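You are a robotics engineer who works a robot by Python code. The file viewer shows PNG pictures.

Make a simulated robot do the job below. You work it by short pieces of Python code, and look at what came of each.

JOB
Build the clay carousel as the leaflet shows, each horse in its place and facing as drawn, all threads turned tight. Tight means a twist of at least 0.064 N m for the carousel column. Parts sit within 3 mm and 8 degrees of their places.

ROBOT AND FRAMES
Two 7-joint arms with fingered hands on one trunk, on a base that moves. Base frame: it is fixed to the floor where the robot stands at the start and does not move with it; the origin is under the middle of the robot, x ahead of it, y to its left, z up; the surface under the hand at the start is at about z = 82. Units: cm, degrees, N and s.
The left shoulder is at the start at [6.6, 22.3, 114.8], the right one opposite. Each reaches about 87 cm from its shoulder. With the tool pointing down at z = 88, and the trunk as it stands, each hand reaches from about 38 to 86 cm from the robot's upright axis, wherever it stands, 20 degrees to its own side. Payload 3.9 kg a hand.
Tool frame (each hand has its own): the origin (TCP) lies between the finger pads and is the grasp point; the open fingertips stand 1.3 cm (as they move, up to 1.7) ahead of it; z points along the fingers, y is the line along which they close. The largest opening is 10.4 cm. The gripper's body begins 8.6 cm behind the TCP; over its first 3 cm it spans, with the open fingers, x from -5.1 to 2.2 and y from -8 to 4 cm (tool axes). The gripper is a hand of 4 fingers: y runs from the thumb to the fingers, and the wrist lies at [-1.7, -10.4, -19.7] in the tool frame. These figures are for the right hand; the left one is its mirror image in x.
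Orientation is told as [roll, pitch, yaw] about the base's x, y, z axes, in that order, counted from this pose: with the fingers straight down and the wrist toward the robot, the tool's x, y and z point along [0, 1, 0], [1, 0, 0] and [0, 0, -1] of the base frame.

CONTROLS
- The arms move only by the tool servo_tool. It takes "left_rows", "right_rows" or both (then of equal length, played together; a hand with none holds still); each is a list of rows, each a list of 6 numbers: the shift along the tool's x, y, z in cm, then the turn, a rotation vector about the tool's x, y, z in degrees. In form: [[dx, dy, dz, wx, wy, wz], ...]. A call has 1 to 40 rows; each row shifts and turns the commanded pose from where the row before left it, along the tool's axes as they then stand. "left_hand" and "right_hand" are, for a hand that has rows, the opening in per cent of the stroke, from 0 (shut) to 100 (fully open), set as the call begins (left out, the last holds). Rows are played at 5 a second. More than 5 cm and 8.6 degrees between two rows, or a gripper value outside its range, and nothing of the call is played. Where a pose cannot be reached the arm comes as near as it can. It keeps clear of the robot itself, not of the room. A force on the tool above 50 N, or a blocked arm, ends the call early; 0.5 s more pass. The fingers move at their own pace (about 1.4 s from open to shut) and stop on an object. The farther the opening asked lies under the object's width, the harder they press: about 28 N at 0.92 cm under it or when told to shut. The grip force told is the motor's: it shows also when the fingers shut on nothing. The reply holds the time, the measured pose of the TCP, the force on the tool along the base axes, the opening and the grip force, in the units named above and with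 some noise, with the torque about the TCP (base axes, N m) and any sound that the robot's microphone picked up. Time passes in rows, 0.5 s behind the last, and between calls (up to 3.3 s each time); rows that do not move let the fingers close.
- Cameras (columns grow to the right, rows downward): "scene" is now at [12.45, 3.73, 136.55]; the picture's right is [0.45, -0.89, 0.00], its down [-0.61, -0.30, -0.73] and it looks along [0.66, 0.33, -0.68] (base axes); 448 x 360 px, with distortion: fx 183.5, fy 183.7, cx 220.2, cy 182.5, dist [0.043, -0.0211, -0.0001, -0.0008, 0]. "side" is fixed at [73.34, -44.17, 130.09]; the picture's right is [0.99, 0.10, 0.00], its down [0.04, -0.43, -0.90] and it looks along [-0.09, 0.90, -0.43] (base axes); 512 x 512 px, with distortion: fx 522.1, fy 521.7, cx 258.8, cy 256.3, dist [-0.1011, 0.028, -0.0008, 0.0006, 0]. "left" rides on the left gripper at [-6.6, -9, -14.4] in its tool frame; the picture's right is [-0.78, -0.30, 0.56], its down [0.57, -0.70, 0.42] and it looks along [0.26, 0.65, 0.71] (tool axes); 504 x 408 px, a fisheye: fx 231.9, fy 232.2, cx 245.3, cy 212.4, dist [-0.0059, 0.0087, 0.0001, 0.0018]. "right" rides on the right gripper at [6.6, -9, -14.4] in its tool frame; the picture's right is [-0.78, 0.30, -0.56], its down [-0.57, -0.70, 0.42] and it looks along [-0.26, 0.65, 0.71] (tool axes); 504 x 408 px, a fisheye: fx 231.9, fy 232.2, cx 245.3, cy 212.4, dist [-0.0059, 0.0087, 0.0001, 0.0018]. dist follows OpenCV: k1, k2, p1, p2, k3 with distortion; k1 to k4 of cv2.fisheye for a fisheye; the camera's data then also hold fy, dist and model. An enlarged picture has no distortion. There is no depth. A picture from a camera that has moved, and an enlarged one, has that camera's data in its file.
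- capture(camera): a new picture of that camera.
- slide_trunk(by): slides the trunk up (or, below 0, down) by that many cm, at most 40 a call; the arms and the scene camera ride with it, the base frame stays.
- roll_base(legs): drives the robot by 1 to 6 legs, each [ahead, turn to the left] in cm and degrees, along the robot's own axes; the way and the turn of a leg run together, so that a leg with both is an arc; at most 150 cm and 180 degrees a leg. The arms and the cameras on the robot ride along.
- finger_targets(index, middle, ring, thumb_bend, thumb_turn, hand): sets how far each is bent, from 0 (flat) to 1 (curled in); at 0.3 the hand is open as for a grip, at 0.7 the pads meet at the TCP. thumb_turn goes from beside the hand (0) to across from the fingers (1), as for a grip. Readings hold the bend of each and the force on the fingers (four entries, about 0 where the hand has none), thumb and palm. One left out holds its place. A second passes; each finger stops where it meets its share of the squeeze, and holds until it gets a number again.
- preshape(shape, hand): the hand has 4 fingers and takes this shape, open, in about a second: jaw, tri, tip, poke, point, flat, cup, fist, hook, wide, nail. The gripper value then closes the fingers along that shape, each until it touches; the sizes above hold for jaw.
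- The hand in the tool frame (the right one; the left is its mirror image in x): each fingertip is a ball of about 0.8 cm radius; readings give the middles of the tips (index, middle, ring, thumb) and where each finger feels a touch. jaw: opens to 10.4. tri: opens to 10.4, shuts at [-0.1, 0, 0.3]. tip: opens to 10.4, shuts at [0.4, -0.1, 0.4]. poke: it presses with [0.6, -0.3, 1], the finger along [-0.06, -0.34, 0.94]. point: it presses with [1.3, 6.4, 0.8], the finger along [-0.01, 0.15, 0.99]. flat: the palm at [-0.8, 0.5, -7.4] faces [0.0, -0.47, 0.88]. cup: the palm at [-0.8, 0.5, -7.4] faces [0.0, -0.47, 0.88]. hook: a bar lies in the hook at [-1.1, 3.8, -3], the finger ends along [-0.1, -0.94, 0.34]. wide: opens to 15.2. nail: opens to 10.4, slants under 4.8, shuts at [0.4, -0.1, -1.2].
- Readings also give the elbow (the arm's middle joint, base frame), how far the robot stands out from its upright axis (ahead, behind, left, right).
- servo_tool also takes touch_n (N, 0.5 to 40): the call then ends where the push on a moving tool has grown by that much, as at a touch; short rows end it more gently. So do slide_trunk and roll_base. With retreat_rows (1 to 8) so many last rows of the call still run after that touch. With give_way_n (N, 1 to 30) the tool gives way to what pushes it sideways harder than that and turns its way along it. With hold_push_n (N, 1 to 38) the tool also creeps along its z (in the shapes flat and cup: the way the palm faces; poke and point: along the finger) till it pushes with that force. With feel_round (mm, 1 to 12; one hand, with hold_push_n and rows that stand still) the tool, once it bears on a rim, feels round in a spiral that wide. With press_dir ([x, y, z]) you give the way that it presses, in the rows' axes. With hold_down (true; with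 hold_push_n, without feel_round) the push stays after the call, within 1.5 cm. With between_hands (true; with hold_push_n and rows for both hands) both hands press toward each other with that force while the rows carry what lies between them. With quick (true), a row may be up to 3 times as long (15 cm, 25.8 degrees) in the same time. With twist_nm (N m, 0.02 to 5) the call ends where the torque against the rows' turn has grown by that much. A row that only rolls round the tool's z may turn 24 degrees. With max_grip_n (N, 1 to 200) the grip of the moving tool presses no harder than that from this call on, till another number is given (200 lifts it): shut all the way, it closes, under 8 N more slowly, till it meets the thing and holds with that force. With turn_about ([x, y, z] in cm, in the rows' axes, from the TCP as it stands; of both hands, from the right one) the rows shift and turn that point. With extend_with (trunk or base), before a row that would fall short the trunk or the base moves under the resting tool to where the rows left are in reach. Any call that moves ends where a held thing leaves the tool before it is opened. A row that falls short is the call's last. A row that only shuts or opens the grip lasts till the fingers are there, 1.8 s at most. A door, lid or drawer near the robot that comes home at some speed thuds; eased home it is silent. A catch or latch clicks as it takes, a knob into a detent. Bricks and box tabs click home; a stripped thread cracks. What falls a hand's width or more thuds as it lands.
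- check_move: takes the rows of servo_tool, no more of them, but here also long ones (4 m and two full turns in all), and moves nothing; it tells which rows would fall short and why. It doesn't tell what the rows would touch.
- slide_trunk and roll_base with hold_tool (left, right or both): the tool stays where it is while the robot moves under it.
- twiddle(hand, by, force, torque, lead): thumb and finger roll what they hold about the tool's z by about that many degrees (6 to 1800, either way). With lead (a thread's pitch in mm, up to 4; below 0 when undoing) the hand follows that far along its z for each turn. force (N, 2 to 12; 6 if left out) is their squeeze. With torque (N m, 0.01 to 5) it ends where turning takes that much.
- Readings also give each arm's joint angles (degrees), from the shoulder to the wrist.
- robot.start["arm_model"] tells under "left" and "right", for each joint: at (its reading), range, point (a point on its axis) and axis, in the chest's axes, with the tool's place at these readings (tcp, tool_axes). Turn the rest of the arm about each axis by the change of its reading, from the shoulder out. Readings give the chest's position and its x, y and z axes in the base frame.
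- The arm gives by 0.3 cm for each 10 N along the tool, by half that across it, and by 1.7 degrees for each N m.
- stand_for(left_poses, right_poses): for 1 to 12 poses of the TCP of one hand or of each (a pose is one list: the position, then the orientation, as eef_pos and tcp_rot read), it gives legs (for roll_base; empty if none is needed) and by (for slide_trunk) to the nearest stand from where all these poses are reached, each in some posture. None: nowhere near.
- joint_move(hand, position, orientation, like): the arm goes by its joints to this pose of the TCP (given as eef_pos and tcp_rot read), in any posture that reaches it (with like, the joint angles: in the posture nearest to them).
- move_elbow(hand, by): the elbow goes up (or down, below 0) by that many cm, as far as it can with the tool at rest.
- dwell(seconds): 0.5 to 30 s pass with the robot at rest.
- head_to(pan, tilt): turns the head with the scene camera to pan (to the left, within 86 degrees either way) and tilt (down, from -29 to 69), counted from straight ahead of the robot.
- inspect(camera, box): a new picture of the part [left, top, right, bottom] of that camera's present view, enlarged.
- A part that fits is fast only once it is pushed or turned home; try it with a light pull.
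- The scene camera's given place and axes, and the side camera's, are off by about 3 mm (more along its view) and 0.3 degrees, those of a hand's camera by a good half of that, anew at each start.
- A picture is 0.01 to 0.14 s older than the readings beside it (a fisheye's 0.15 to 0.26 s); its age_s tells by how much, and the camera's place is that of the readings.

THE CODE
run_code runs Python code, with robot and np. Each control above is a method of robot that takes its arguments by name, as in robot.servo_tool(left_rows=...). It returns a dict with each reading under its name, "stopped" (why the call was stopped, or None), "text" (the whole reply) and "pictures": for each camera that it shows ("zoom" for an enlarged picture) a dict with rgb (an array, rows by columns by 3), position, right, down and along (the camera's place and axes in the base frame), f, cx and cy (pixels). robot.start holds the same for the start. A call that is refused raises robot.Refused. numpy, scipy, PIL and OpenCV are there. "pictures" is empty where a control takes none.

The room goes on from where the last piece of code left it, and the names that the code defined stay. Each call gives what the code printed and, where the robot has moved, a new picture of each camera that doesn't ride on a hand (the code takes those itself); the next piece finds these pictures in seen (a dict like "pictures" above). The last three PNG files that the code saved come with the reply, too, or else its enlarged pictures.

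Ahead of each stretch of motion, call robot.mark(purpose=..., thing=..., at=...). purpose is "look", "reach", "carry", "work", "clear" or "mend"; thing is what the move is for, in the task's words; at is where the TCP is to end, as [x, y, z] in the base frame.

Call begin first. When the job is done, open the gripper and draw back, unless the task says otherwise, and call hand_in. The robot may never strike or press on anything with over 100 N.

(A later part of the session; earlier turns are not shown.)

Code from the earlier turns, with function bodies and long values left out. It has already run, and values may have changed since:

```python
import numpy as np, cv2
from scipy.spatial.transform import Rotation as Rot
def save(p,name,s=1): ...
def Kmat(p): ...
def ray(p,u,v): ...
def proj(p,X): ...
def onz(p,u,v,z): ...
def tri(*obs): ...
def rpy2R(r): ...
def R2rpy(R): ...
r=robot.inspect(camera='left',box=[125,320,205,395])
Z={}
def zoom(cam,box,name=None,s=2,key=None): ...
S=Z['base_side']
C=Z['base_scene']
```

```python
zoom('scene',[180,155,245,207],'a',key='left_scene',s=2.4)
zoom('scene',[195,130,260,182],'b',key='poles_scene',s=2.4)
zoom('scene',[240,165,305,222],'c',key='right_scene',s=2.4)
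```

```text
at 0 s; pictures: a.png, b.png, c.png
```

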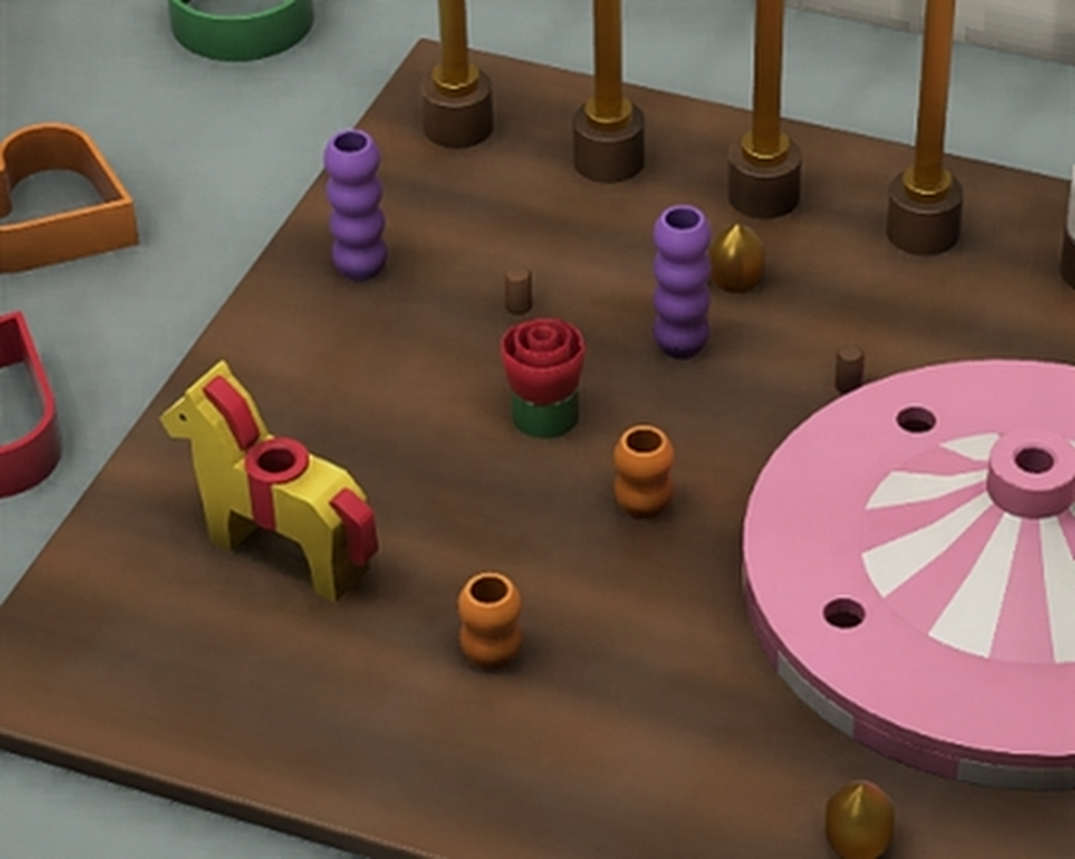

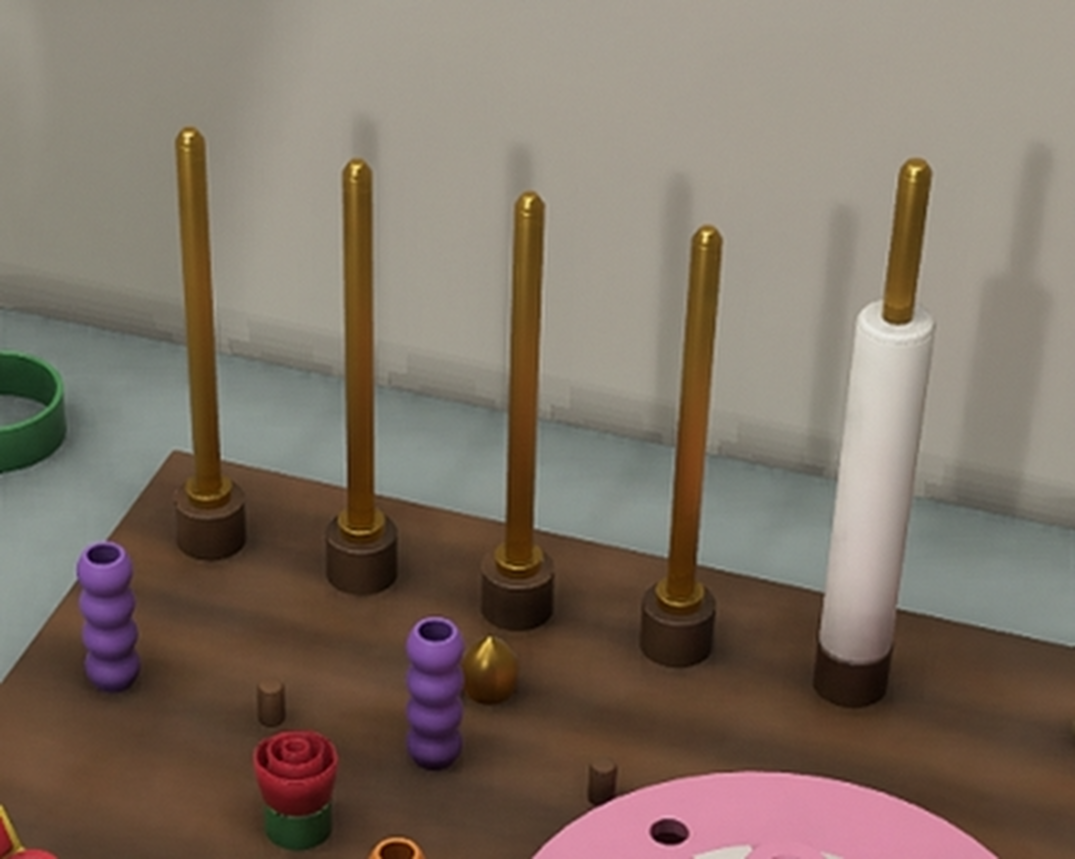

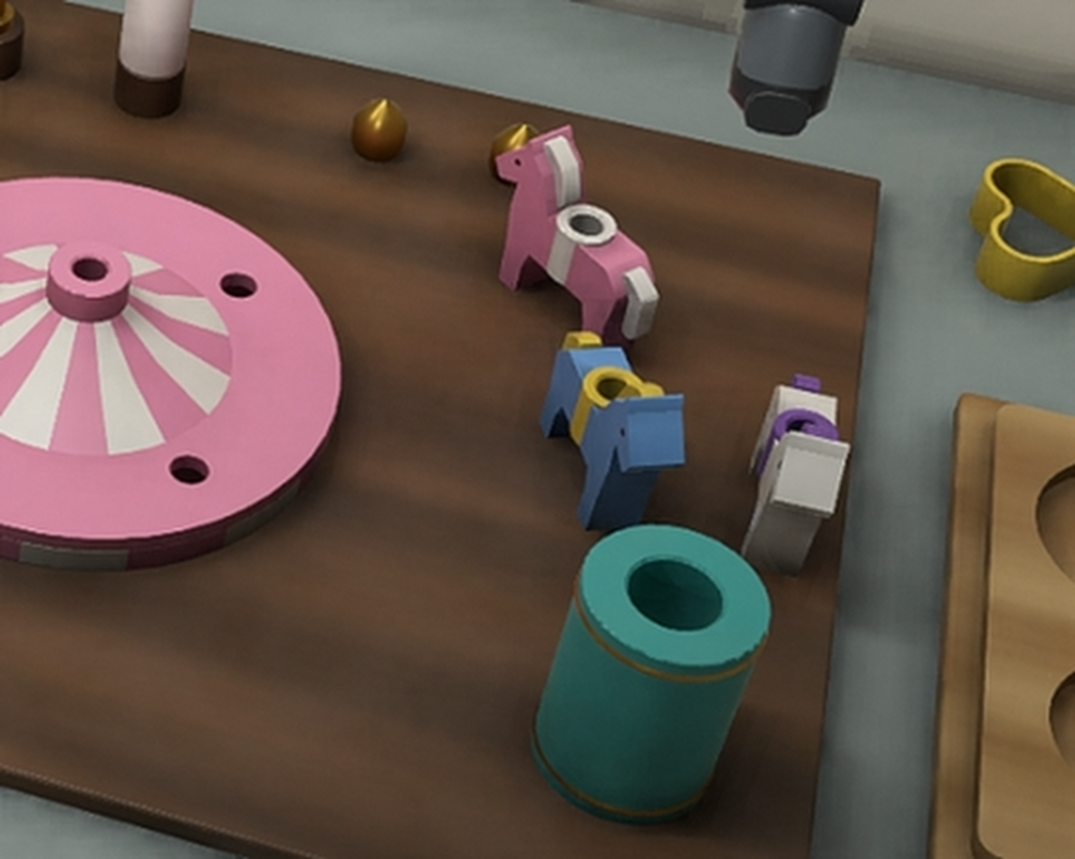

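```python
M=Z['mid_side'];N=Z['near_side'];N2=Z['near2_side'];PS=Z['poles_side'];L=Z['left_scene'];PC=Z['poles_scene'];RS=Z['right_scene']
obs={
'purpleA':((M,746,239),(L,350,141)),
'purpleB':((M,762,416),(L,682,217)),
'orangeA':((M,253,488),(L,488,588)),
'orangeB':((M,505,522),(L,644,440)),
'rose':((M,597,422),(L,543,332)),
'yellow':((M,323,330),(L,276,460)),
'finA':((M,893,515),(L,738,224)),
'finB':((M,96,741),(L,861,782)),
'finC':((N2,698,359),(RS,384,99)),
'finD':((N2,751,523),(RS,524,124)),
'roof_c':((M,524,685),(L,1033,459)),
'roof_h1':((M,359,705),(L,844,612)),
'roof_h2':((M,681,694),(L,916,419)),
'roof_h3':((M,708,893),(RS,238,285)),
'roof_h4':((M,355,906),(RS,189,469)),
'pink':((N2,411,548),(RS,586,223)),
'blue':((N,765,437),(RS,612,387)),
'white':((N,774,643),(RS,803,428)),
'drum':((N,208,396),(RS,674,592)),
'pole1':((PS,511,56),(PC,190,130)),
'pole2':((PS,533,128),(PC,357,162)),
'pole3':((PS,557,208),(PC,530,195)),
'pole4':((PS,582,296),(PC,707,229)),
'col':((PS,622,275),(PC,915,162)),
'colshoulder':((PS,610,467),(PC,898,317)),
'boardcorner':((M,64,337),(L,-60,690)),
}
P={}
for k,o in obs.items():
    X,e=tri(*o); P[k]=X; print(k,X,e)
def size(p,X,px): return px*((X-p['position'])@p['along'])/p['f']
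print('pole d',size(PS,P['pole1'],30),'colpin',size(PS,P['col'],36),'col d',size(PS,P['colshoulder'],96))
print('basehole',size(S,np.array([67.88,63.85,84.53]),40),'base d',size(S,np.array([67.88,63.85,84.53]),2*(496-155)))
print('drum',size(N,P['drum'],263),size(N,P['drum'],130))
print('purple',size(M,P['purpleB'],61),size(M,P['purpleB'],38),'orange',size(M,P['orangeB'],62),size(M,P['orangeB'],36))
print('fin',size(N2,P['finC'],98),'rose',size(M,P['rose'],86),size(M,P['rose'],70))
print('roof',size(M,P['roof_c']-[0,0,3],642),size(M,P['roof_c'],102),size(M,P['roof_c'],43),size(M,P['roof_h1'],45))
print('horse hole',size(N,P['white'],56),size(N,P['white'],96),size(N,P['white'],366))
```

```text
purpleA [67.51 40.7  87.08] [0.08, 0.08]
purpleB [68.62 31.27 87.03] [0.08, 0.08]
orangeA [56.12 30.21 84.92] [0.15, 0.15]
orangeB [62.53 29.3  84.86] [0.12, 0.12]
rose [64.35 33.14 85.57] [0.11, 0.11]
yellow [56.74 36.42 86.03] [0.11, 0.11]
finA [71.91 31.17 84.48] [0.09, 0.09]
finB [54.72 19.84 84.55] [0.23, 0.23]
finC [77.69 15.37 84.24] [0.1, 0.1]
finD [78.43 11.36 84.22] [0.11, 0.11]
roof_c [64.31 19.69 86.7 ] [0.13, 0.13]
roof_h1 [60.08 22.65 83.91] [0.17, 0.17]
roof_h2 [67.35 23.87 83.85] [0.13, 0.13]
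roof_h3 [68.59 16.67 83.76] [0.13, 0.13]
roof_h4 [61.28 15.43 83.84] [0.18, 0.18]
pink [73.13  8.49 85.71] [0.13, 0.13]
blue [67.08  6.28 85.74] [0.18, 0.18]
white [67.81  1.58 85.68] [0.22, 0.22]
drum [58.22  3.27 88.49] [0.23, 0.23]
pole1 [74.49 41.47 96.21] [0.02, 0.02]
pole2 [75.05 36.78 96.18] [0.03, 0.03]
pole3 [75.61 32.05 96.15] [0.03, 0.03]
pole4 [76.13 27.35 96.13] [0.03, 0.03]
col [76.72 22.34 99.02] [0.03, 0.03]
colshoulder [76.74 22.28 94.59] [0.0, 0.0]
boardcorner [48.59 40.93 83.16] [0.35, 0.35]
pole d 0.7756466645920561 colpin 0.7412790471879599 col d 2.026746905058278
basehole 0.8795887349329731 base d 14.996987930607192
drum 4.353600336134455 2.15196974789916
purple 1.4943787170792358 0.9309244467050978 orange 1.5139545196111674 0.8790703662258391
fin 1.6280108475272843 rose 2.1724339996609023 1.76826023228213
roof 14.16978994065785 2.214248587656833 0.933457737933763 1.0308583672431333
horse hole 0.9090284750843013 1.5583345287159451 5.94115039072954
at 0 s; pictures: none, as the robot has not moved
```

```python
zoom('scene',[20,110,200,260],'a',key='leaf_scene',s=2.4)
zoom('side',[60,80,260,330],'b',key='leaf_side',s=2)
zoom('right',[140,235,225,330],'c',key='drum_right',s=2)
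```

```text
at 0 s; pictures: a.png, b.png, c.png
```

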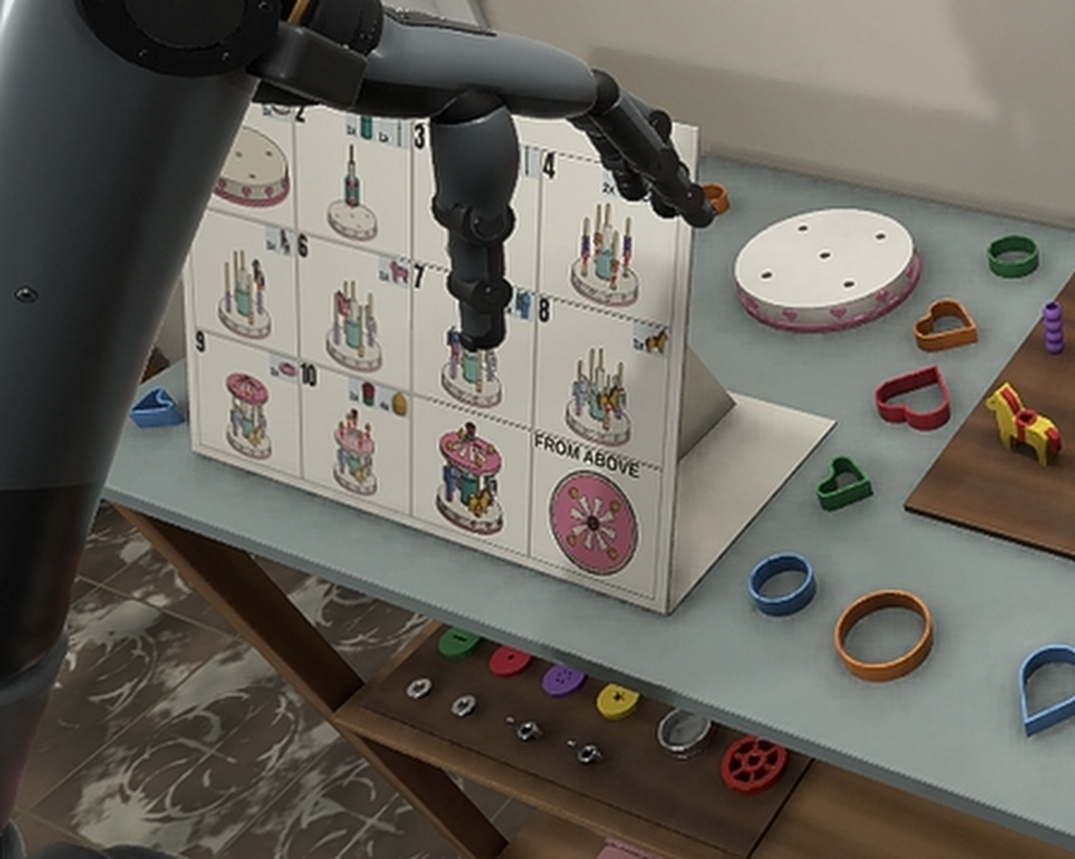

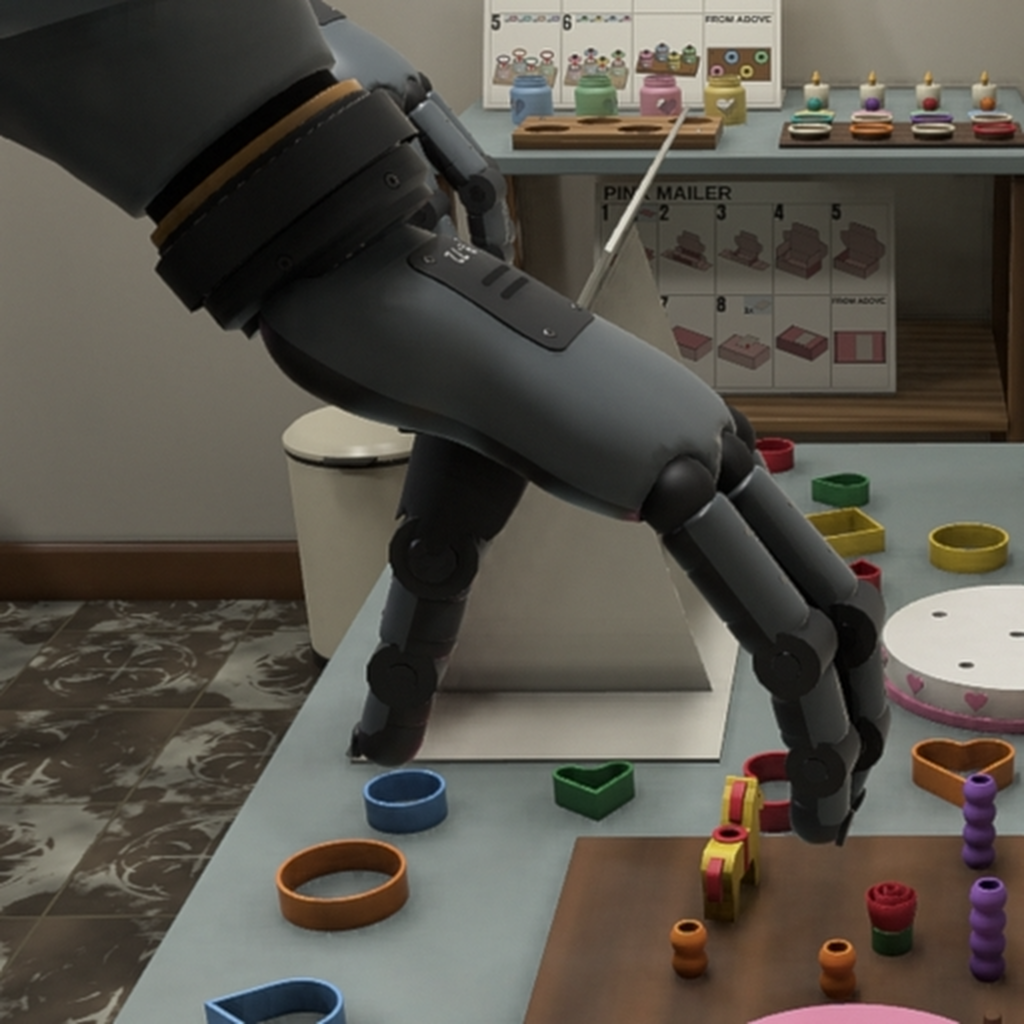

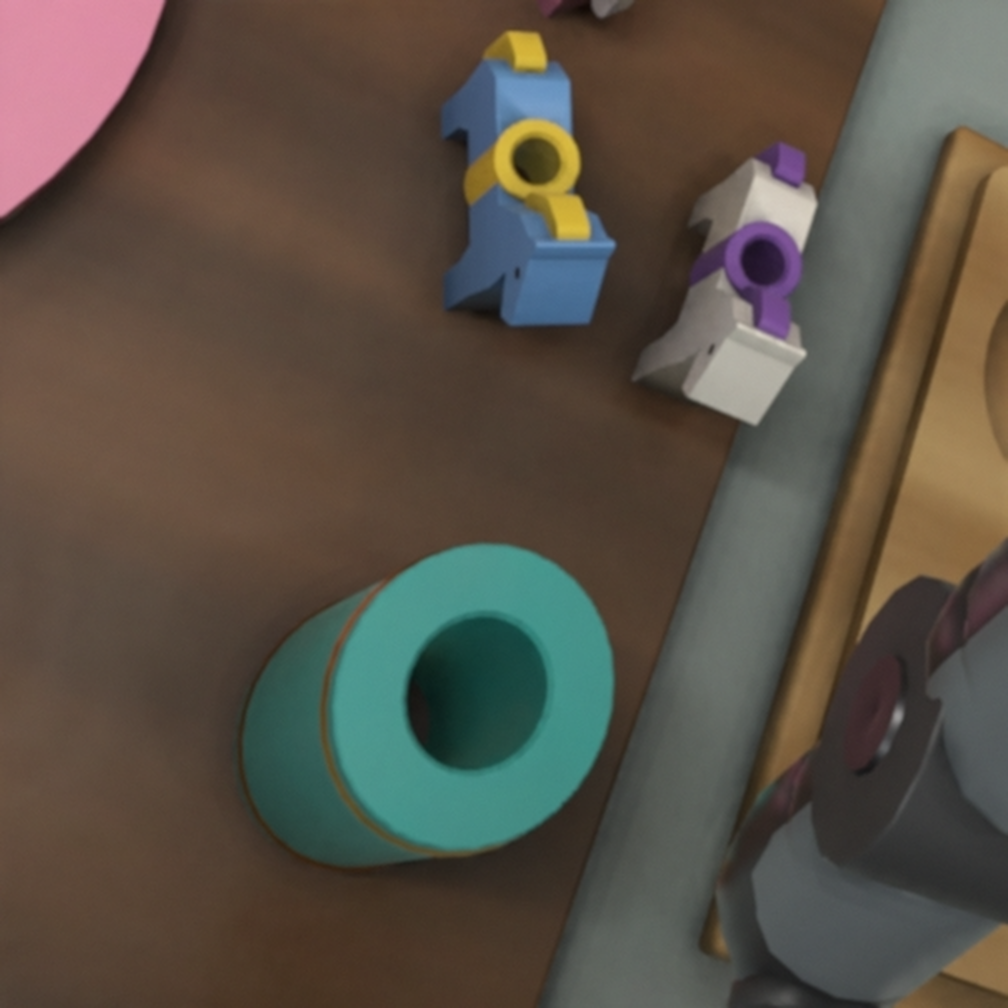

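```python
LS=Z['leaf_scene'];LD=Z['leaf_side']
print('leaflet top right',tri((LS,697,126),(LD,609,248)))
print('foot back right',tri((LS,835,423),(LD,719,758)))
for n,uv in [('bot right',(667,612)),('bot left',(193,452)),('edge1',(104,490)),('edge2',(600,665)),('edge3',(1070,835)),('board fl',(906,511))]:
    print(n,onz(LS,*uv,82.1))
print('top left',onz(LD,685,108,106))
sc=robot.start['pictures']['scene']
for uv in [(300,299),(400,335),(447,352),(200,262)]: print(uv,onz(sc,*uv,82.1))
for uv in [(200,148),(300,168),(400,192)]: print('wall',uv,onz(sc,*uv,82.1))
print(robot.stand_for(left_poses=[[67.9,63.9,88,0,0,0],[67.9,63.9,104,0,0,0],[58.2,3.3,87,0,0,0],[78.4,11.4,83.5,0,0,0],[76.7,22.3,100,0,0,0]])['text'])
```

```text
leaflet top right (array([ 49.2 ,  50.79, 108.55]), [0.03, 0.03])
foot back right (array([53.23, 51.38, 82.23]), [0.11, 0.11])
bot right [34.9  49.79 82.1 ]
bot left [30.06 91.49 82.1 ]
edge1 [25.01 93.11 82.1 ]
edge2 [30.18 50.45 82.1 ]
edge3 [33.69 19.77 82.1 ]
board fl [48.6  41.49 82.1 ]
top left [ 41.14 106.85 106.  ]
(300, 299) [34.9  -7.97 82.1 ]
(400, 335) [ 37.58 -29.75  82.1 ]
(447, 352) [ 38.12 -39.79  82.1 ]
(200, 262) [31.43 19.89 82.1 ]
wall (200, 148) [84.93 52.28 82.1 ]
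wall (300, 168) [91.02  0.69 82.1 ]
wall (400, 192) [ 92.64 -37.86  82.1 ]
legs: [[0.0, -90.0], [-22.5, 0.0], [0.0, 30.0]]
by: 0.0
at 0 s; pictures: scene, side
```

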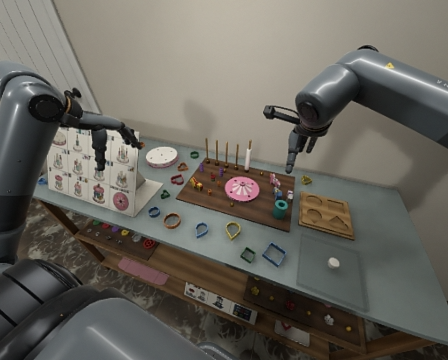

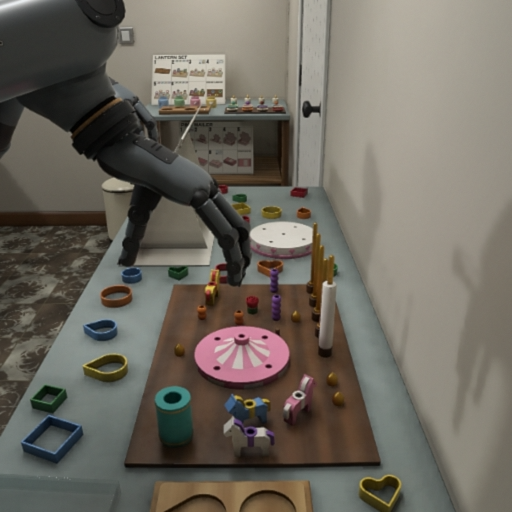

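```python
from scipy.optimize import least_squares
AM=robot.start['arm_model']
def fk(q,side='right'):
    m=AM[side]; Rr=np.eye(3); t=np.zeros(3); pts=[]
    for i in range(7):
        p=np.array(m['point'][i]); a=np.array(m['axis'][i]); a=a/np.linalg.norm(a)
        pts.append(Rr@p+t)
        Ri=Rot.from_rotvec(a*np.radians(q[i]-m['at'][i])).as_matrix()
        t=t+Rr@(p-Ri@p); Rr=Rr@Ri
    return Rr@np.array(m['tcp'])+t, Rr@np.array(m['tool_axes']).T, np.array(pts)
def Rz(a): return Rot.from_euler('z',a,degrees=True).as_matrix()
LA=np.array([49.2,50.79,108.55]); LB=np.array([34.9,49.79,82.1]); LU=np.array([-0.115,0.993,0])
def leafdist(X):
    X=np.atleast_2d(X); v=(LB-LA); Lv=np.linalg.norm(v); v=v/Lv
    d=X-LA; a=np.clip(d@LU,0,42); b=np.clip(d@v,0,Lv)
    return np.linalg.norm(d-a[:,None]*LU-b[:,None]*v,axis=1)
def armclear(pts):
    seg=lambda a,b:a+np.linspace(0,1,12)[:,None]*(b-a)
    return min(leafdist(seg(pts[1],pts[3])).min()-6, leafdist(seg(pts[3],pts[5])).min()-5)
rng=np.array(AM['right']['range'])
def ik(pos,R,stand,q0):
    c=np.array([stand[0],stand[1],114.73+stand[3]]); Rc=Rz(stand[2])
    pl=Rc.T@(np.array(pos)-c); Rl=Rc.T@R
    mid=rng.mean(1); half=(rng[:,1]-rng[:,0])/2
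    def f(q):
        p,Rr,_=fk(q)
        return np.r_[p-pl,30*Rot.from_matrix(Rr@Rl.T).as_rotvec(),0.05*((q-mid)/half)**3]
    s=least_squares(f,np.clip(q0,rng[:,0]+3,rng[:,1]-3),bounds=(rng[:,0]+2,rng[:,1]-2),max_nfev=60)
    p,Rr,pts=fk(s.x); return s.x,np.linalg.norm(s.fun[:6]),pts@Rc.T+c
need={'drum':([58.2,3.3,86.5],20),'col':([76.7,22.3,93],7),'pole1':([74.5,41.5,94.5],7),'cen':([67.9,63.85,88.5],30),'cenhi':([67.9,63.85,106],30),
'h2':([70.4,68.4,89],62),'h3':([72.5,61.4,89],-28),'h1':([63.3,66.25,89],152),'h1hi':([63.3,66.25,100],152),'h1_17':([63.3,66.25,90],17),'h4':([65.4,59.3,90],62),'white':([67.8,1.6,85],96),'blue':([67.1,6.3,85],-65),'blue2':([67.1,6.3,85],115),'pink':([73.1,8.5,85],-15),'yel':([56.7,36.4,85],0),'yel2':([56.7,36.4,85],180),'finD':([78.4,11.4,83.5],7),'finB':([54.7,19.8,83.5],7)}
q0=np.array(AM['right']['at'])
for stand in [(3,24,60,5),(3,32,60,5),(3,32,45,5),(3,38,45,5)]:
    print(stand)
    for k,(p,yaw) in need.items():
        q,e,pts=ik(p,rpy2R([0,0,yaw]),stand,q0)
        print('  ',k,round(e,2),q.round(0),'elb',pts[3].round(0),'clr',round(armclear(pts),1))
```

```text
(3, 24, 60, 5)
   drum 0.0 [   1.  137. -103.  116.  -87.  -38. -143.] elb [ 44.   7. 139.] clr 35.0
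   col 0.0 [  29.  129.  -75.  100.  -91.   21. -124.] elb [ 46.   5. 135.] clr 31.1
   pole1 0.0 [  39.  105.  -54.   97. -113.   57. -106.] elb [ 52.   9. 127.] clr 15.3
   cen 0.0 [  73.   70.  -88.   75. -116.   50. -114.] elb [ 55.  26. 122.] clr 4.9
   cenhi 0.0 [  83.   79.  -77.   79. -107.   67. -127.] elb [ 55.  23. 127.] clr 14.9
   h2 1.63 [  66.   65.  -79.   59.  -90.   36. -170.] elb [ 55.  27. 119.] clr 8.3
   h3 0.0 [  81.   53.  -99.   47. -106.   79.  -76.] elb [ 52.  35. 122.] clr 5.4
   h1 0.62 [  81.   30. -144.    7. -162.  -89. -109.] elb [ 46.  42. 116.] clr 2.8
   h1hi 0.36 [  89.   32. -145.    4. -162.  -99. -102.] elb [ 46.  42. 121.] clr 7.9
   h1_17 0.0 [  82.   63.  -94.   76. -117.   63.  -94.] elb [ 54.  30. 124.] clr 0.9
   h4 0.0 [  52.   83.  -66.   85.  -97.   37. -163.] elb [ 55.  18. 121.] clr 7.9
   white 0.0 [ -18.  114.  -67.   67. -151.  -70. -137.] elb [ 50.   6. 129.] clr 35.7
   blue 0.0 [  24.  126.  -83.  107. -104.   52.  -47.] elb [ 47.   5. 134.] clr 32.9
   blue2 0.0 [ -43.  116.  -34.   70. -162.  -71. -142.] elb [ 51.   7. 129.] clr 36.2
   pink 0.0 [  22.  127.  -85.  103. -125.   20.  -72.] elb [ 47.   5. 135.] clr 34.4
   yel 0.0 [  17.  104.  -44.  129. -136.   71.  -65.] elb [ 52.   8. 125.] clr 10.9
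   yel2 13.65 [  60.   41. -145.    4. -162. -113. -150.] elb [ 50.  33. 109.] clr 12.0
   finD 0.0 [ -32.  123.  -41.   86. -116.   -3.  -87.] elb [ 50.  10. 132.] clr 35.8
   finB 0.0 [  69.  139. -124.  142. -162.   44.  -70.] elb [ 41.  -2. 132.] clr 28.7
(3, 32, 60, 5)
   drum 0.0 [  10.  132. -118.  104.  -99.  -45. -134.] elb [ 45.  13. 137.] clr 28.9
   col 0.0 [  49.  135. -102.   99.  -75.   15. -151.] elb [ 43.   9. 135.] clr 28.1
   pole1 0.0 [  25.  120.  -53.  103. -105.   42. -108.] elb [ 49.  14. 133.] clr 15.3
   cen 0.0 [  66.   85.  -82.   90. -119.   49. -112.] elb [ 55.  27. 123.] clr 5.0
   cenhi 0.0 [  73.   94.  -69.   93. -106.   66. -127.] elb [ 54.  23. 128.] clr 14.9
   h2 1.19 [  59.   79.  -76.   74.  -90.   33. -170.] elb [ 56.  28. 120.] clr 8.9
   h3 0.0 [  78.   70.  -95.   70. -112.   79.  -70.] elb [ 55.  35. 123.] clr 6.9
   h1 2.63 [  90.   45. -145.   35. -162.  -82. -118.] elb [ 50.  46. 123.] clr 7.6
   h1hi 4.45 [  87.   37. -145.    4. -162. -106. -106.] elb [ 48.  48. 120.] clr 6.0
   h1_17 0.0 [  76.   79.  -89.   94. -122.   64.  -92.] elb [ 55.  31. 124.] clr 0.9
   h4 0.0 [  40.   97.  -62.   96.  -91.   30. -167.] elb [ 54.  19. 124.] clr 7.9
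   white 0.0 [  -7.  104.  -88.   48. -147.  -83. -141.] elb [ 50.  12. 124.] clr 29.0
   blue 0.0 [ 14. 129. -87. 102. -99.  37. -53.] elb [ 46.  14. 135.] clr 28.8
   blue2 0.7 [ -35.  110.  -49.   60. -162.  -79. -148.] elb [ 50.  13. 127.] clr 29.9
   pink 0.0 [  28.  128. -101.   97. -126.    9.  -75.] elb [ 46.  12. 134.] clr 28.4
   yel 0.0 [  26.  120.  -65.  137. -141.   57.  -57.] elb [ 49.  14. 132.] clr 10.9
   yel2 15.65 [  55.   50. -145.   10. -162. -113. -161.] elb [ 52.  36. 109.] clr 8.9
   finD 0.0 [   2.  119.  -77.   82. -134.   -9.  -78.] elb [ 49.  14. 131.] clr 29.0
   finB 1.91 [  56.  145. -119.  137. -162.   29.  -72.] elb [ 38.   6. 135.] clr 27.5
(3, 32, 45, 5)
   drum 0.0 [  15.  136.  -95.  111. -109.  -24. -131.] elb [ 38.   3. 138.] clr 34.1
   col 0.0 [  24.  118.  -58.   95.  -91.   27. -135.] elb [ 43.   3. 132.] clr 31.1
   pole1 0.0 [  62.   94.  -73.   96. -116.   57. -112.] elb [ 50.   9. 126.] clr 15.3
   cen 0.0 [  80.   60.  -93.   76. -115.   48. -116.] elb [ 54.  27. 123.] clr 4.7
   cenhi 0.0 [  86.   68.  -76.   80. -107.   67. -130.] elb [ 53.  24. 127.] clr 14.7
   h2 2.27 [  74.   55.  -86.   61.  -90.   34. -170.] elb [ 53.  28. 119.] clr 7.5
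   h3 0.0 [  81.   43.  -89.   50. -116.   81.  -78.] elb [ 51.  34. 120.] clr 4.8
   h1 0.73 [  84.   18. -145.    6. -162.  -91. -111.] elb [ 45.  43. 116.] clr 2.0
   h1hi 0.48 [  93.   20. -145.    4. -162. -101. -104.] elb [ 45.  44. 121.] clr 7.5
   h1_17 0.0 [  87.   53.  -96.   78. -117.   61.  -95.] elb [ 53.  31. 124.] clr 0.9
   h4 0.0 [  67.   74.  -81.   85.  -93.   35. -168.] elb [ 54.  18. 121.] clr 7.9
   white 2.25 [ -64.  118.   -7.   64. -162.  -67. -132.] elb [ 46.   5. 129.] clr 36.6
   blue 0.0 [  22.  118.  -69.  102. -109.   58.  -56.] elb [ 43.   3. 131.] clr 32.9
   blue2 2.98 [ -64.  127.   -8.   70. -162.  -70. -143.] elb [ 47.   9. 130.] clr 36.0
   pink 0.0 [  15.  120.  -67.   96. -114.   21.  -94.] elb [ 43.   3. 132.] clr 34.1
   yel 0.0 [  45.   98.  -70.  130. -140.   69.  -72.] elb [ 49.   7. 124.] clr 10.9
   yel2 14.54 [  64.   33. -145.    4. -162. -113. -153.] elb [ 49.  33. 109.] clr 12.1
   finD 0.0 [ -43.  101.   -4.   77.  -72.   14. -166.] elb [ 43.  -0. 125.] clr 36.0
   finB 0.0 [  80.  135. -127.  137. -157.   38.  -87.] elb [ 35.  -3. 129.] clr 28.7
(3, 38, 45, 5)
   drum 0.0 [  14.  133. -100.  102. -117.  -32. -124.] elb [ 38.   9. 137.] clr 29.9
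   col 0.0 [  43.  122.  -84.   94.  -78.   20. -152.] elb [ 41.   8. 132.] clr 29.3
   pole1 0.0 [  45.  103.  -59.  100. -112.   51. -116.] elb [ 47.  12. 127.] clr 15.3
   cen 0.0 [  76.   71.  -89.   87. -118.   48. -116.] elb [ 54.  27. 123.] clr 4.7
   cenhi 0.0 [  84.   79.  -76.   91. -105.   64. -130.] elb [ 53.  24. 128.] clr 14.8
   h2 2.02 [  72.   66.  -87.   72.  -90.   32. -170.] elb [ 54.  29. 121.] clr 7.8
   h3 0.0 [  85.   55. -100.   66. -110.   77.  -72.] elb [ 53.  35. 124.] clr 6.3
   h1 1.98 [  94.   31. -145.   34. -162.  -81. -119.] elb [ 49.  46. 123.] clr 7.1
   h1hi 3.17 [ 103.   35. -145.   34. -162.  -91. -113.] elb [ 48.  45. 128.] clr 13.2
   h1_17 0.0 [  84.   64.  -94.   91. -121.   62.  -94.] elb [ 54.  31. 125.] clr 0.9
   h4 0.35 [  68.   85.  -87.   94.  -90.   29. -170.] elb [ 52.  20. 124.] clr 7.5
   white 3.86 [ -64.  114.  -11.   59. -162.  -71. -136.] elb [ 45.   9. 128.] clr 32.4
   blue 0.0 [  28.  121.  -82.   99. -107.   49.  -61.] elb [ 42.   8. 132.] clr 29.6
   blue2 4.25 [ -64.  124.  -13.   66. -162.  -73. -148.] elb [ 47.  13. 130.] clr 31.8
   pink 0.0 [  10.  121.  -73.   90.  -98.    9. -109.] elb [ 43.   9. 132.] clr 30.1
   yel 0.0 [  -4.  109.  -26.  132. -139.   60.  -71.] elb [ 45.   9. 128.] clr 10.9
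   yel2 15.97 [  59.   39. -145.    4. -162. -113. -160.] elb [ 50.  35. 108.] clr 9.8
   finD 3.05 [  88.  116. -145.   81.  -67.    6. -170.] elb [ 43.   7. 128.] clr 29.2
   finB 0.0 [  64.  139. -119.  135. -162.   27.  -82.] elb [ 33.   3. 133.] clr 28.7
at 0 s; pictures: none, as the robot has not moved
```

```python
p=zoom('scene',[0,200,260,360],'a',s=2.4,key='foot')
p=zoom('left',[380,200,504,400],'b',s=1.6,key='footL')
```

```text
at 0 s; pictures: a.png, b.png
```

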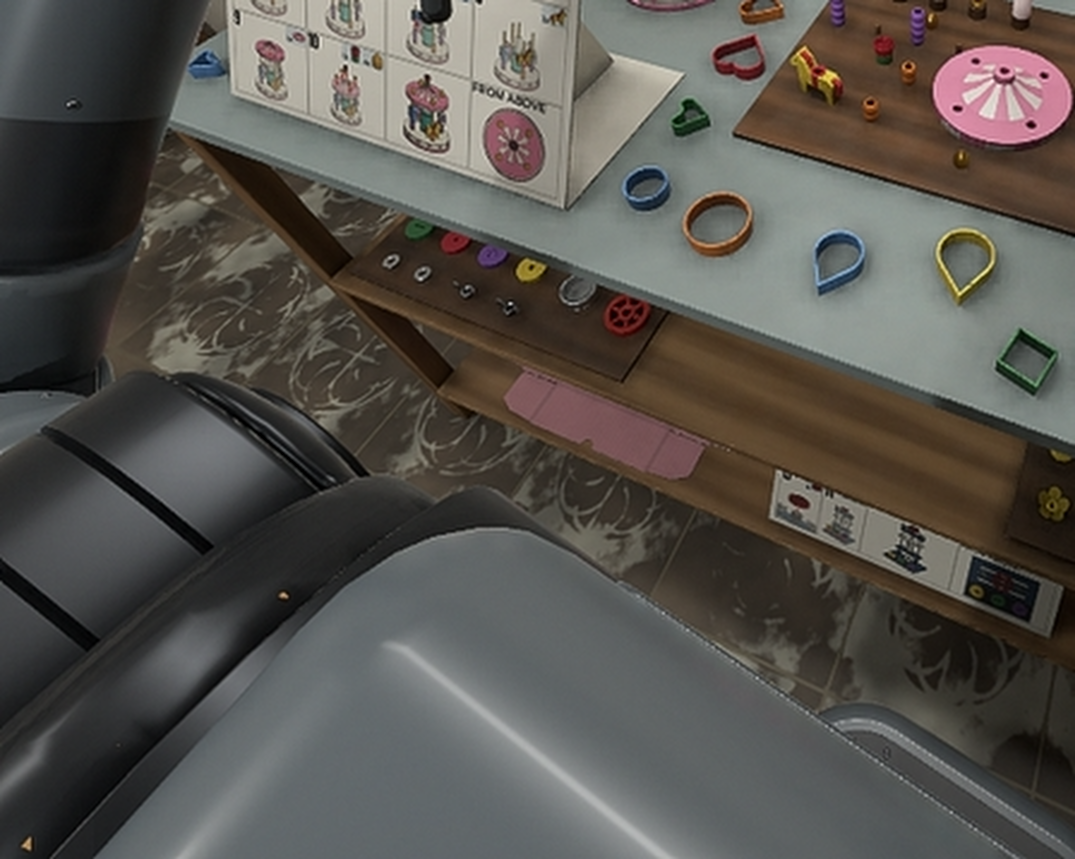

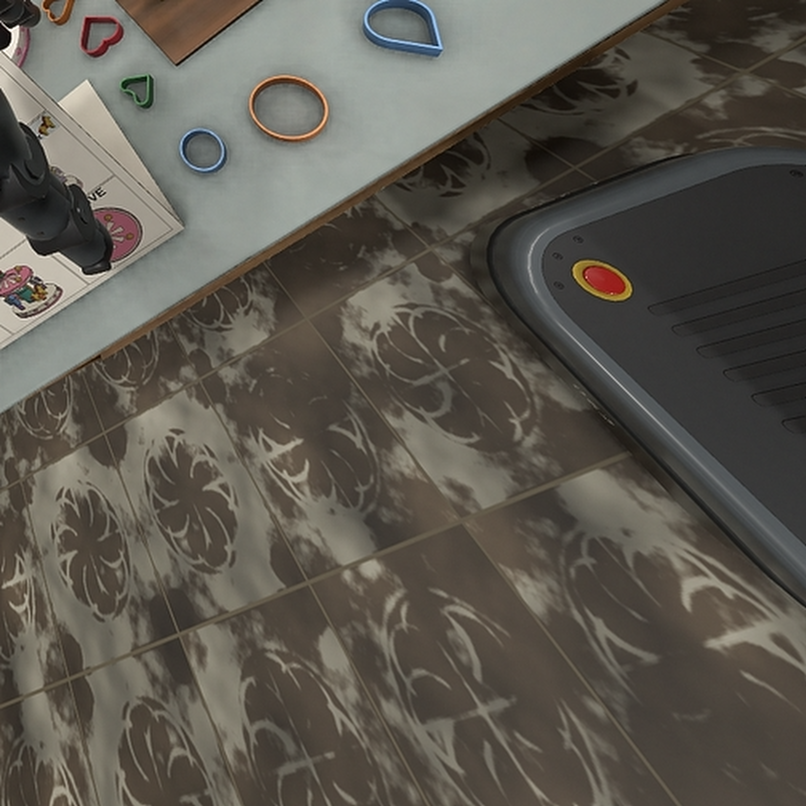

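```python
F=Z['foot'];FL=Z['footL']
for z in (10,20,25,30,35):
    print(z,[onz(FL,*uv,z).round(0)[:2] for uv in [(490,245),(505,215),(600,182),(740,148),(500,300),(806,600)]],[onz(F,*uv,z).round(0)[:2] for uv in [(820,712),(870,705),(1075,835)]])
print('shelf ends')
for z in (10,15,20,30,40,50,55,60):
    print(z,[onz(F,*uv,z).round(0)[:2] for uv in [(440,388),(900,590),(1070,660)]],[onz(F,*uv,z).round(0)[:2] for uv in [(335,278),(900,505)]])
print('in left cam',[onz(FL,*uv,z).round(0) for uv in [(100,358),(680,10)] for z in (15,50,78)])
```

```text
10 [array([20., 15.]), array([23., 10.]), array([22., -5.]), array([ 20., -21.]), array([13., 21.]), array([-18.,  19.])] [array([20., 21.]), array([23., 16.]), array([ 24., -12.])]
20 [array([21., 17.]), array([23., 12.]), array([23., -1.]), array([ 21., -16.]), array([14., 22.]), array([-14.,  21.])] [array([19., 20.]), array([23., 15.]), array([ 23., -11.])]
25 [array([21., 19.]), array([24., 14.]), array([23.,  1.]), array([ 21., -13.]), array([15., 23.]), array([-12.,  22.])] [array([19., 19.]), array([22., 14.]), array([ 23., -10.])]
30 [array([21., 20.]), array([24., 15.]), array([24.,  3.]), array([ 22., -10.]), array([16., 24.]), array([-10.,  23.])] [array([19., 18.]), array([22., 14.]), array([22., -9.])]
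35 [array([22., 21.]), array([24., 16.]), array([24.,  5.]), array([22., -7.]), array([16., 25.]), array([-8., 24.])] [array([18., 18.]), array([21., 13.]), array([22., -9.])]
shelf ends
10 [array([ 27., 102.]), array([36., 18.]), array([40., -6.])] [array([ 33., 138.]), array([46., 23.])]
15 [array([26., 98.]), array([35., 17.]), array([38., -6.])] [array([ 32., 133.]), array([45., 22.])]
20 [array([26., 94.]), array([34., 17.]), array([37., -5.])] [array([ 31., 127.]), array([43., 21.])]
30 [array([25., 86.]), array([33., 16.]), array([35., -5.])] [array([ 29., 117.]), array([41., 20.])]
40 [array([24., 78.]), array([31., 15.]), array([33., -4.])] [array([ 28., 106.]), array([38., 18.])]
50 [array([22., 71.]), array([29., 13.]), array([31., -3.])] [array([26., 96.]), array([35., 17.])]
55 [array([22., 67.]), array([28., 13.]), array([30., -3.])] [array([25., 90.]), array([34., 16.])]
60 [array([21., 63.]), array([27., 12.]), array([29., -2.])] [array([25., 85.]), array([33., 15.])]
in left cam [array([26., 98., 15.]), array([27., 79., 50.]), array([28., 64., 78.]), array([ 39., -33.,  15.]), array([36., -9., 50.]), array([33., 10., 78.])]
at 0 s; pictures: none, as the robot has not moved
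```

```python
import time
def fkfast_setup(side='right'):
    m=AM[side]; A=np.array(m['axis'],float); A/=np.linalg.norm(A,axis=1)[:,None]
    Kx=np.array([[[0,-a[2],a[1]],[a[2],0,-a[0]],[-a[1],a[0],0]] for a in A])
    return A,Kx,Kx@Kx,np.array(m['point'],float),np.array(m['at'],float),np.array(m['tcp'],float),np.array(m['tool_axes'],float).T
_A,_K,_K2,_P,_at,_tcp,_TA=fkfast_setup()
def fkj(q):
    th=np.radians(q-_at); Rr=np.eye(3); t=np.zeros(3); pts=np.zeros((7,3)); ax=np.zeros((7,3))
    for i in range(7):
        pts[i]=Rr@_P[i]+t; ax[i]=Rr@_A[i]
        Ri=np.eye(3)+np.sin(th[i])*_K[i]+(1-np.cos(th[i]))*_K2[i]
        t=t+Rr@(_P[i]-Ri@_P[i]); Rr=Rr@Ri
    p=Rr@_tcp+t
    J=np.vstack([np.cross(ax,p-pts).T,20*ax.T])*np.pi/180
    return p,Rr@_TA,pts,J
mid=rng.mean(1); half=(rng[:,1]-rng[:,0])/2
def ik2(pos,R,stand,q0,it=60):
    c=np.array([stand[0],stand[1],114.73+stand[3]]); Rc=Rz(stand[2])
    pl=Rc.T@(np.array(pos)-c); Rl=Rc.T@R; q=np.array(q0,float)
    for i in range(it):
        p,Rr,pts,J=fkj(q)
        e=np.r_[pl-p,20*cv2.Rodrigues(Rl@Rr.T)[0].ravel()]
        u=(q-mid)/half
        W=np.diag(np.clip(1-u**8,0.02,1))
        Jp=W@J.T@np.linalg.inv(J@W@J.T+1e-4*np.eye(6))
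        dq=Jp@e+(np.eye(7)-Jp@J)@(-12*u**5)*(i<it-8)
        dq*=min(1,15/max(1e-9,np.abs(dq).max()))
        q=np.clip(q+dq,rng[:,0]+1,rng[:,1]-1)
    return q,np.linalg.norm(e),pts@Rc.T+c
def marg(q): return (half-np.abs(q-mid)).min()
qA=np.array([73,70,-88,75,-116,50,-114.]); qB=np.array([73,70,-88,75,64,-50,66.])
def scan(p,stand,q0,yaws=range(-90,200,15),y0=15):
    out={}
    for seq in ([y for y in yaws if y>=y0],[y for y in yaws if y<y0][::-1]):
        q=ik2(p,rpy2R([0,0,y0]),stand,q0)[0]
        for y in seq:
            q,e,pts=ik2(p,rpy2R([0,0,y]),stand,q,30); out[y]=('%d/%d'%(marg(q),armclear(pts)) if e<0.1 else 'x')
    return ' '.join('%5s'%out[y] for y in yaws)
t=time.time()
print(' '*14+' '.join('%5d'%y for y in range(-90,200,15)))
for stand in [(1,30,60,5),(1,38,60,10)]:
  print(stand)
  for nm,q0 in (('A',qA),('B',qB)):
    for k in ['h1','h2','h3','h4','white','pink','yel','finB','drum']:
        print(nm,'%-11s'%k,scan(need[k][0],stand,q0))
print(time.time()-t)
```

```text
-90   -75   -60   -45   -30   -15     0    15    30    45    60    75    90   105   120   135   150   165   180   195
(1, 30, 60, 5)
A h1              x  14/2  19/2  25/1  30/0  36/0  44/0  43/0  45/1  44/2  15/4     x     x     x     x     x     x     x     x     x
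A h2              x     x     x  22/2  35/3  42/4  50/4  50/5  48/5  24/7     x     x     x     x     x     x     x     x     x     x
A h3              x     x  23/4  29/5  36/5  43/5  47/6  48/6  45/8 18/10     x     x     x     x     x     x     x     x     x     x
A h4           13/5  17/5  21/4  25/3  30/2  36/1  42/1  42/1  45/3  37/5   5/7     x     x     x     x     x     x     x     x     x
A white       23/31 19/32  7/30 12/31 16/32 18/32 21/32 23/32 26/32 30/32 34/32 27/32 17/31 14/30 13/29  7/28     x     x     x     x
A pink        32/31 28/31 22/31  6/29 12/31 18/32 21/32 23/32 25/32 29/32 25/32 13/31 11/29 14/28 15/26     x     x     x     x     x
A yel          21/2  21/1  23/1  24/3  19/5  15/8 12/10 10/13 11/15 15/18 20/19 16/20 13/21 10/21  7/21  4/19  1/18     x     x     x
A finB        26/16 22/16 17/17 12/19  8/22  5/24  1/27     x     x 10/30 15/31 16/31 17/32 17/31 14/31  8/30  1/27     x     x     x
A drum            x  1/30  3/31  5/32  7/32 10/32 12/32 15/32 18/32 20/32 23/32 25/32 21/32 15/32  9/32  2/32     x     x     x     x
B h1            8/2  11/3  17/2  18/1  20/0  24/0  31/0  41/0  39/0  39/2  40/4  43/6  49/8  57/9  50/9  36/8  26/6  17/3     x     x
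B h2              x     x     x  20/1  23/1  30/2  38/2  48/3  57/5  57/6  59/8  64/9 65/10  52/9  36/6     x     x     x     x     x
B h3              x  15/2  18/4  20/4  25/4  32/4  42/5  49/6  48/8 49/10 52/12 58/14 62/14 50/14 36/12     x     x     x     x     x
B h4            5/6   8/6  15/4  18/3  20/2  26/1  34/1  31/1  31/2  31/5  33/7  37/9 43/12 52/13 48/13 34/13 25/12 18/10  12/8   7/6
B white       21/31 18/32     x     x     x 11/31 19/32 21/32 24/32 28/32 32/32 36/32 38/32 31/32 25/32 20/31 18/31 19/31 22/31 27/31
B pink        23/31 27/31 24/31 21/31 19/30 15/30  1/30  1/30 23/31 27/31 31/31 36/31 42/31 33/31 22/30 10/29     x     x 10/27 17/28
B yel             x     x   7/1   9/3   4/5   1/8  1/10  3/13  8/15 14/18 10/19 12/20 19/21 25/22 29/21 33/21 38/20 43/19 36/17 30/15
B finB            x  1/16     x     x     x  2/24  7/27  7/30     x     x     x     x     x     x     x     x     x     x     x     x
B drum         7/31     x     x     x     x  8/31 11/32 13/32 16/32 18/32 21/32 23/32 25/32 26/32 27/32 28/32 27/32 27/32 25/32 23/32
(1, 38, 60, 10)
A h1           17/6  21/5  24/4  29/2  33/1  39/0  37/0  35/0  36/1  43/3  16/4     x     x     x     x     x     x     x     x     x
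A h2              x  16/4  26/6  32/6  38/6  46/6  43/5  43/6  48/6  27/7     x     x     x     x     x     x     x     x     x     x
A h3           17/6  23/7  28/8  34/7  40/7  43/6  41/6  42/7  49/8 15/10     x     x     x     x     x     x     x     x     x     x
A h4           19/8  22/7  25/5  29/4  34/2  39/1  35/1  35/1  38/3  40/5     x     x     x     x     x     x     x     x     x     x
A white       34/28 32/28 31/28 30/28  3/28     x     x     x     x     x     x     x     x     x     x     x     x     x     x     x
A pink        40/27 32/28     x  4/28 30/28 32/28 34/28 37/28 40/28 36/27 32/26 15/25     x     x     x     x     x     x     x     x
A yel          31/2  33/1  28/1  22/3  18/5  14/8  7/10  1/13  5/15  8/18 23/19 25/20 23/21 16/21  7/20     x     x     x     x     x
A finB        29/16 27/16 22/17 18/19  4/22     x     x     x     x 16/28 17/28 18/28 17/28 15/28  6/28     x     x     x     x     x
A drum        23/28 22/28 21/28 12/28  1/28     x     x     x     x     x     x     x 19/27 13/27  5/27     x     x     x     x     x
B h1              x   4/3  11/3  16/2  19/0  25/0  35/0  33/0  32/1  33/2  34/4  36/6  41/8  50/9  55/9  40/8  30/7  23/6  17/5  13/5
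B h2              x  16/4  17/4  19/3  24/3  32/3  42/4  48/4  48/5  48/7  50/8 55/10 62/10  57/9  42/7  29/5     x     x     x     x
B h3           11/7  17/7  18/6  21/5  27/5  37/5  44/5  42/6  43/8 44/10 47/11 52/13 53/14 54/13 38/11  27/9     x     x     x     x
B h4              x   4/5  13/4  17/3  22/2  30/1  27/1  26/1  26/2  28/5  30/7  32/9 39/11 44/13 52/13 37/12 27/11 21/10 17/10  14/9
B white       24/28     x     x     x     x 25/28 34/28 38/28 42/28 41/28 39/28 34/28     x     x     x     x     x     x     x 15/25
B pink        27/27 27/28     x     x     x  2/28 32/28 35/28 38/28 43/28 46/28 39/27     x     x     x     x     x     x     x     x
B yel             x   5/1  10/1   4/3   5/5   6/8  8/10 13/13 13/15  2/18     x     x     x     x     x     x     x     x     x     x
B finB            x     x     x     x     x     x     x     x     x     x     x     x     x     x     x     x     x     x     x     x
B drum            x     x     x     x  1/28 21/28 27/29 30/29 33/29 36/29 38/29 39/29 36/29 33/28 31/28 31/28 33/28 36/28 39/28 36/28
4.440551519393921
at 0 s; pictures: none, as the robot has not moved
```

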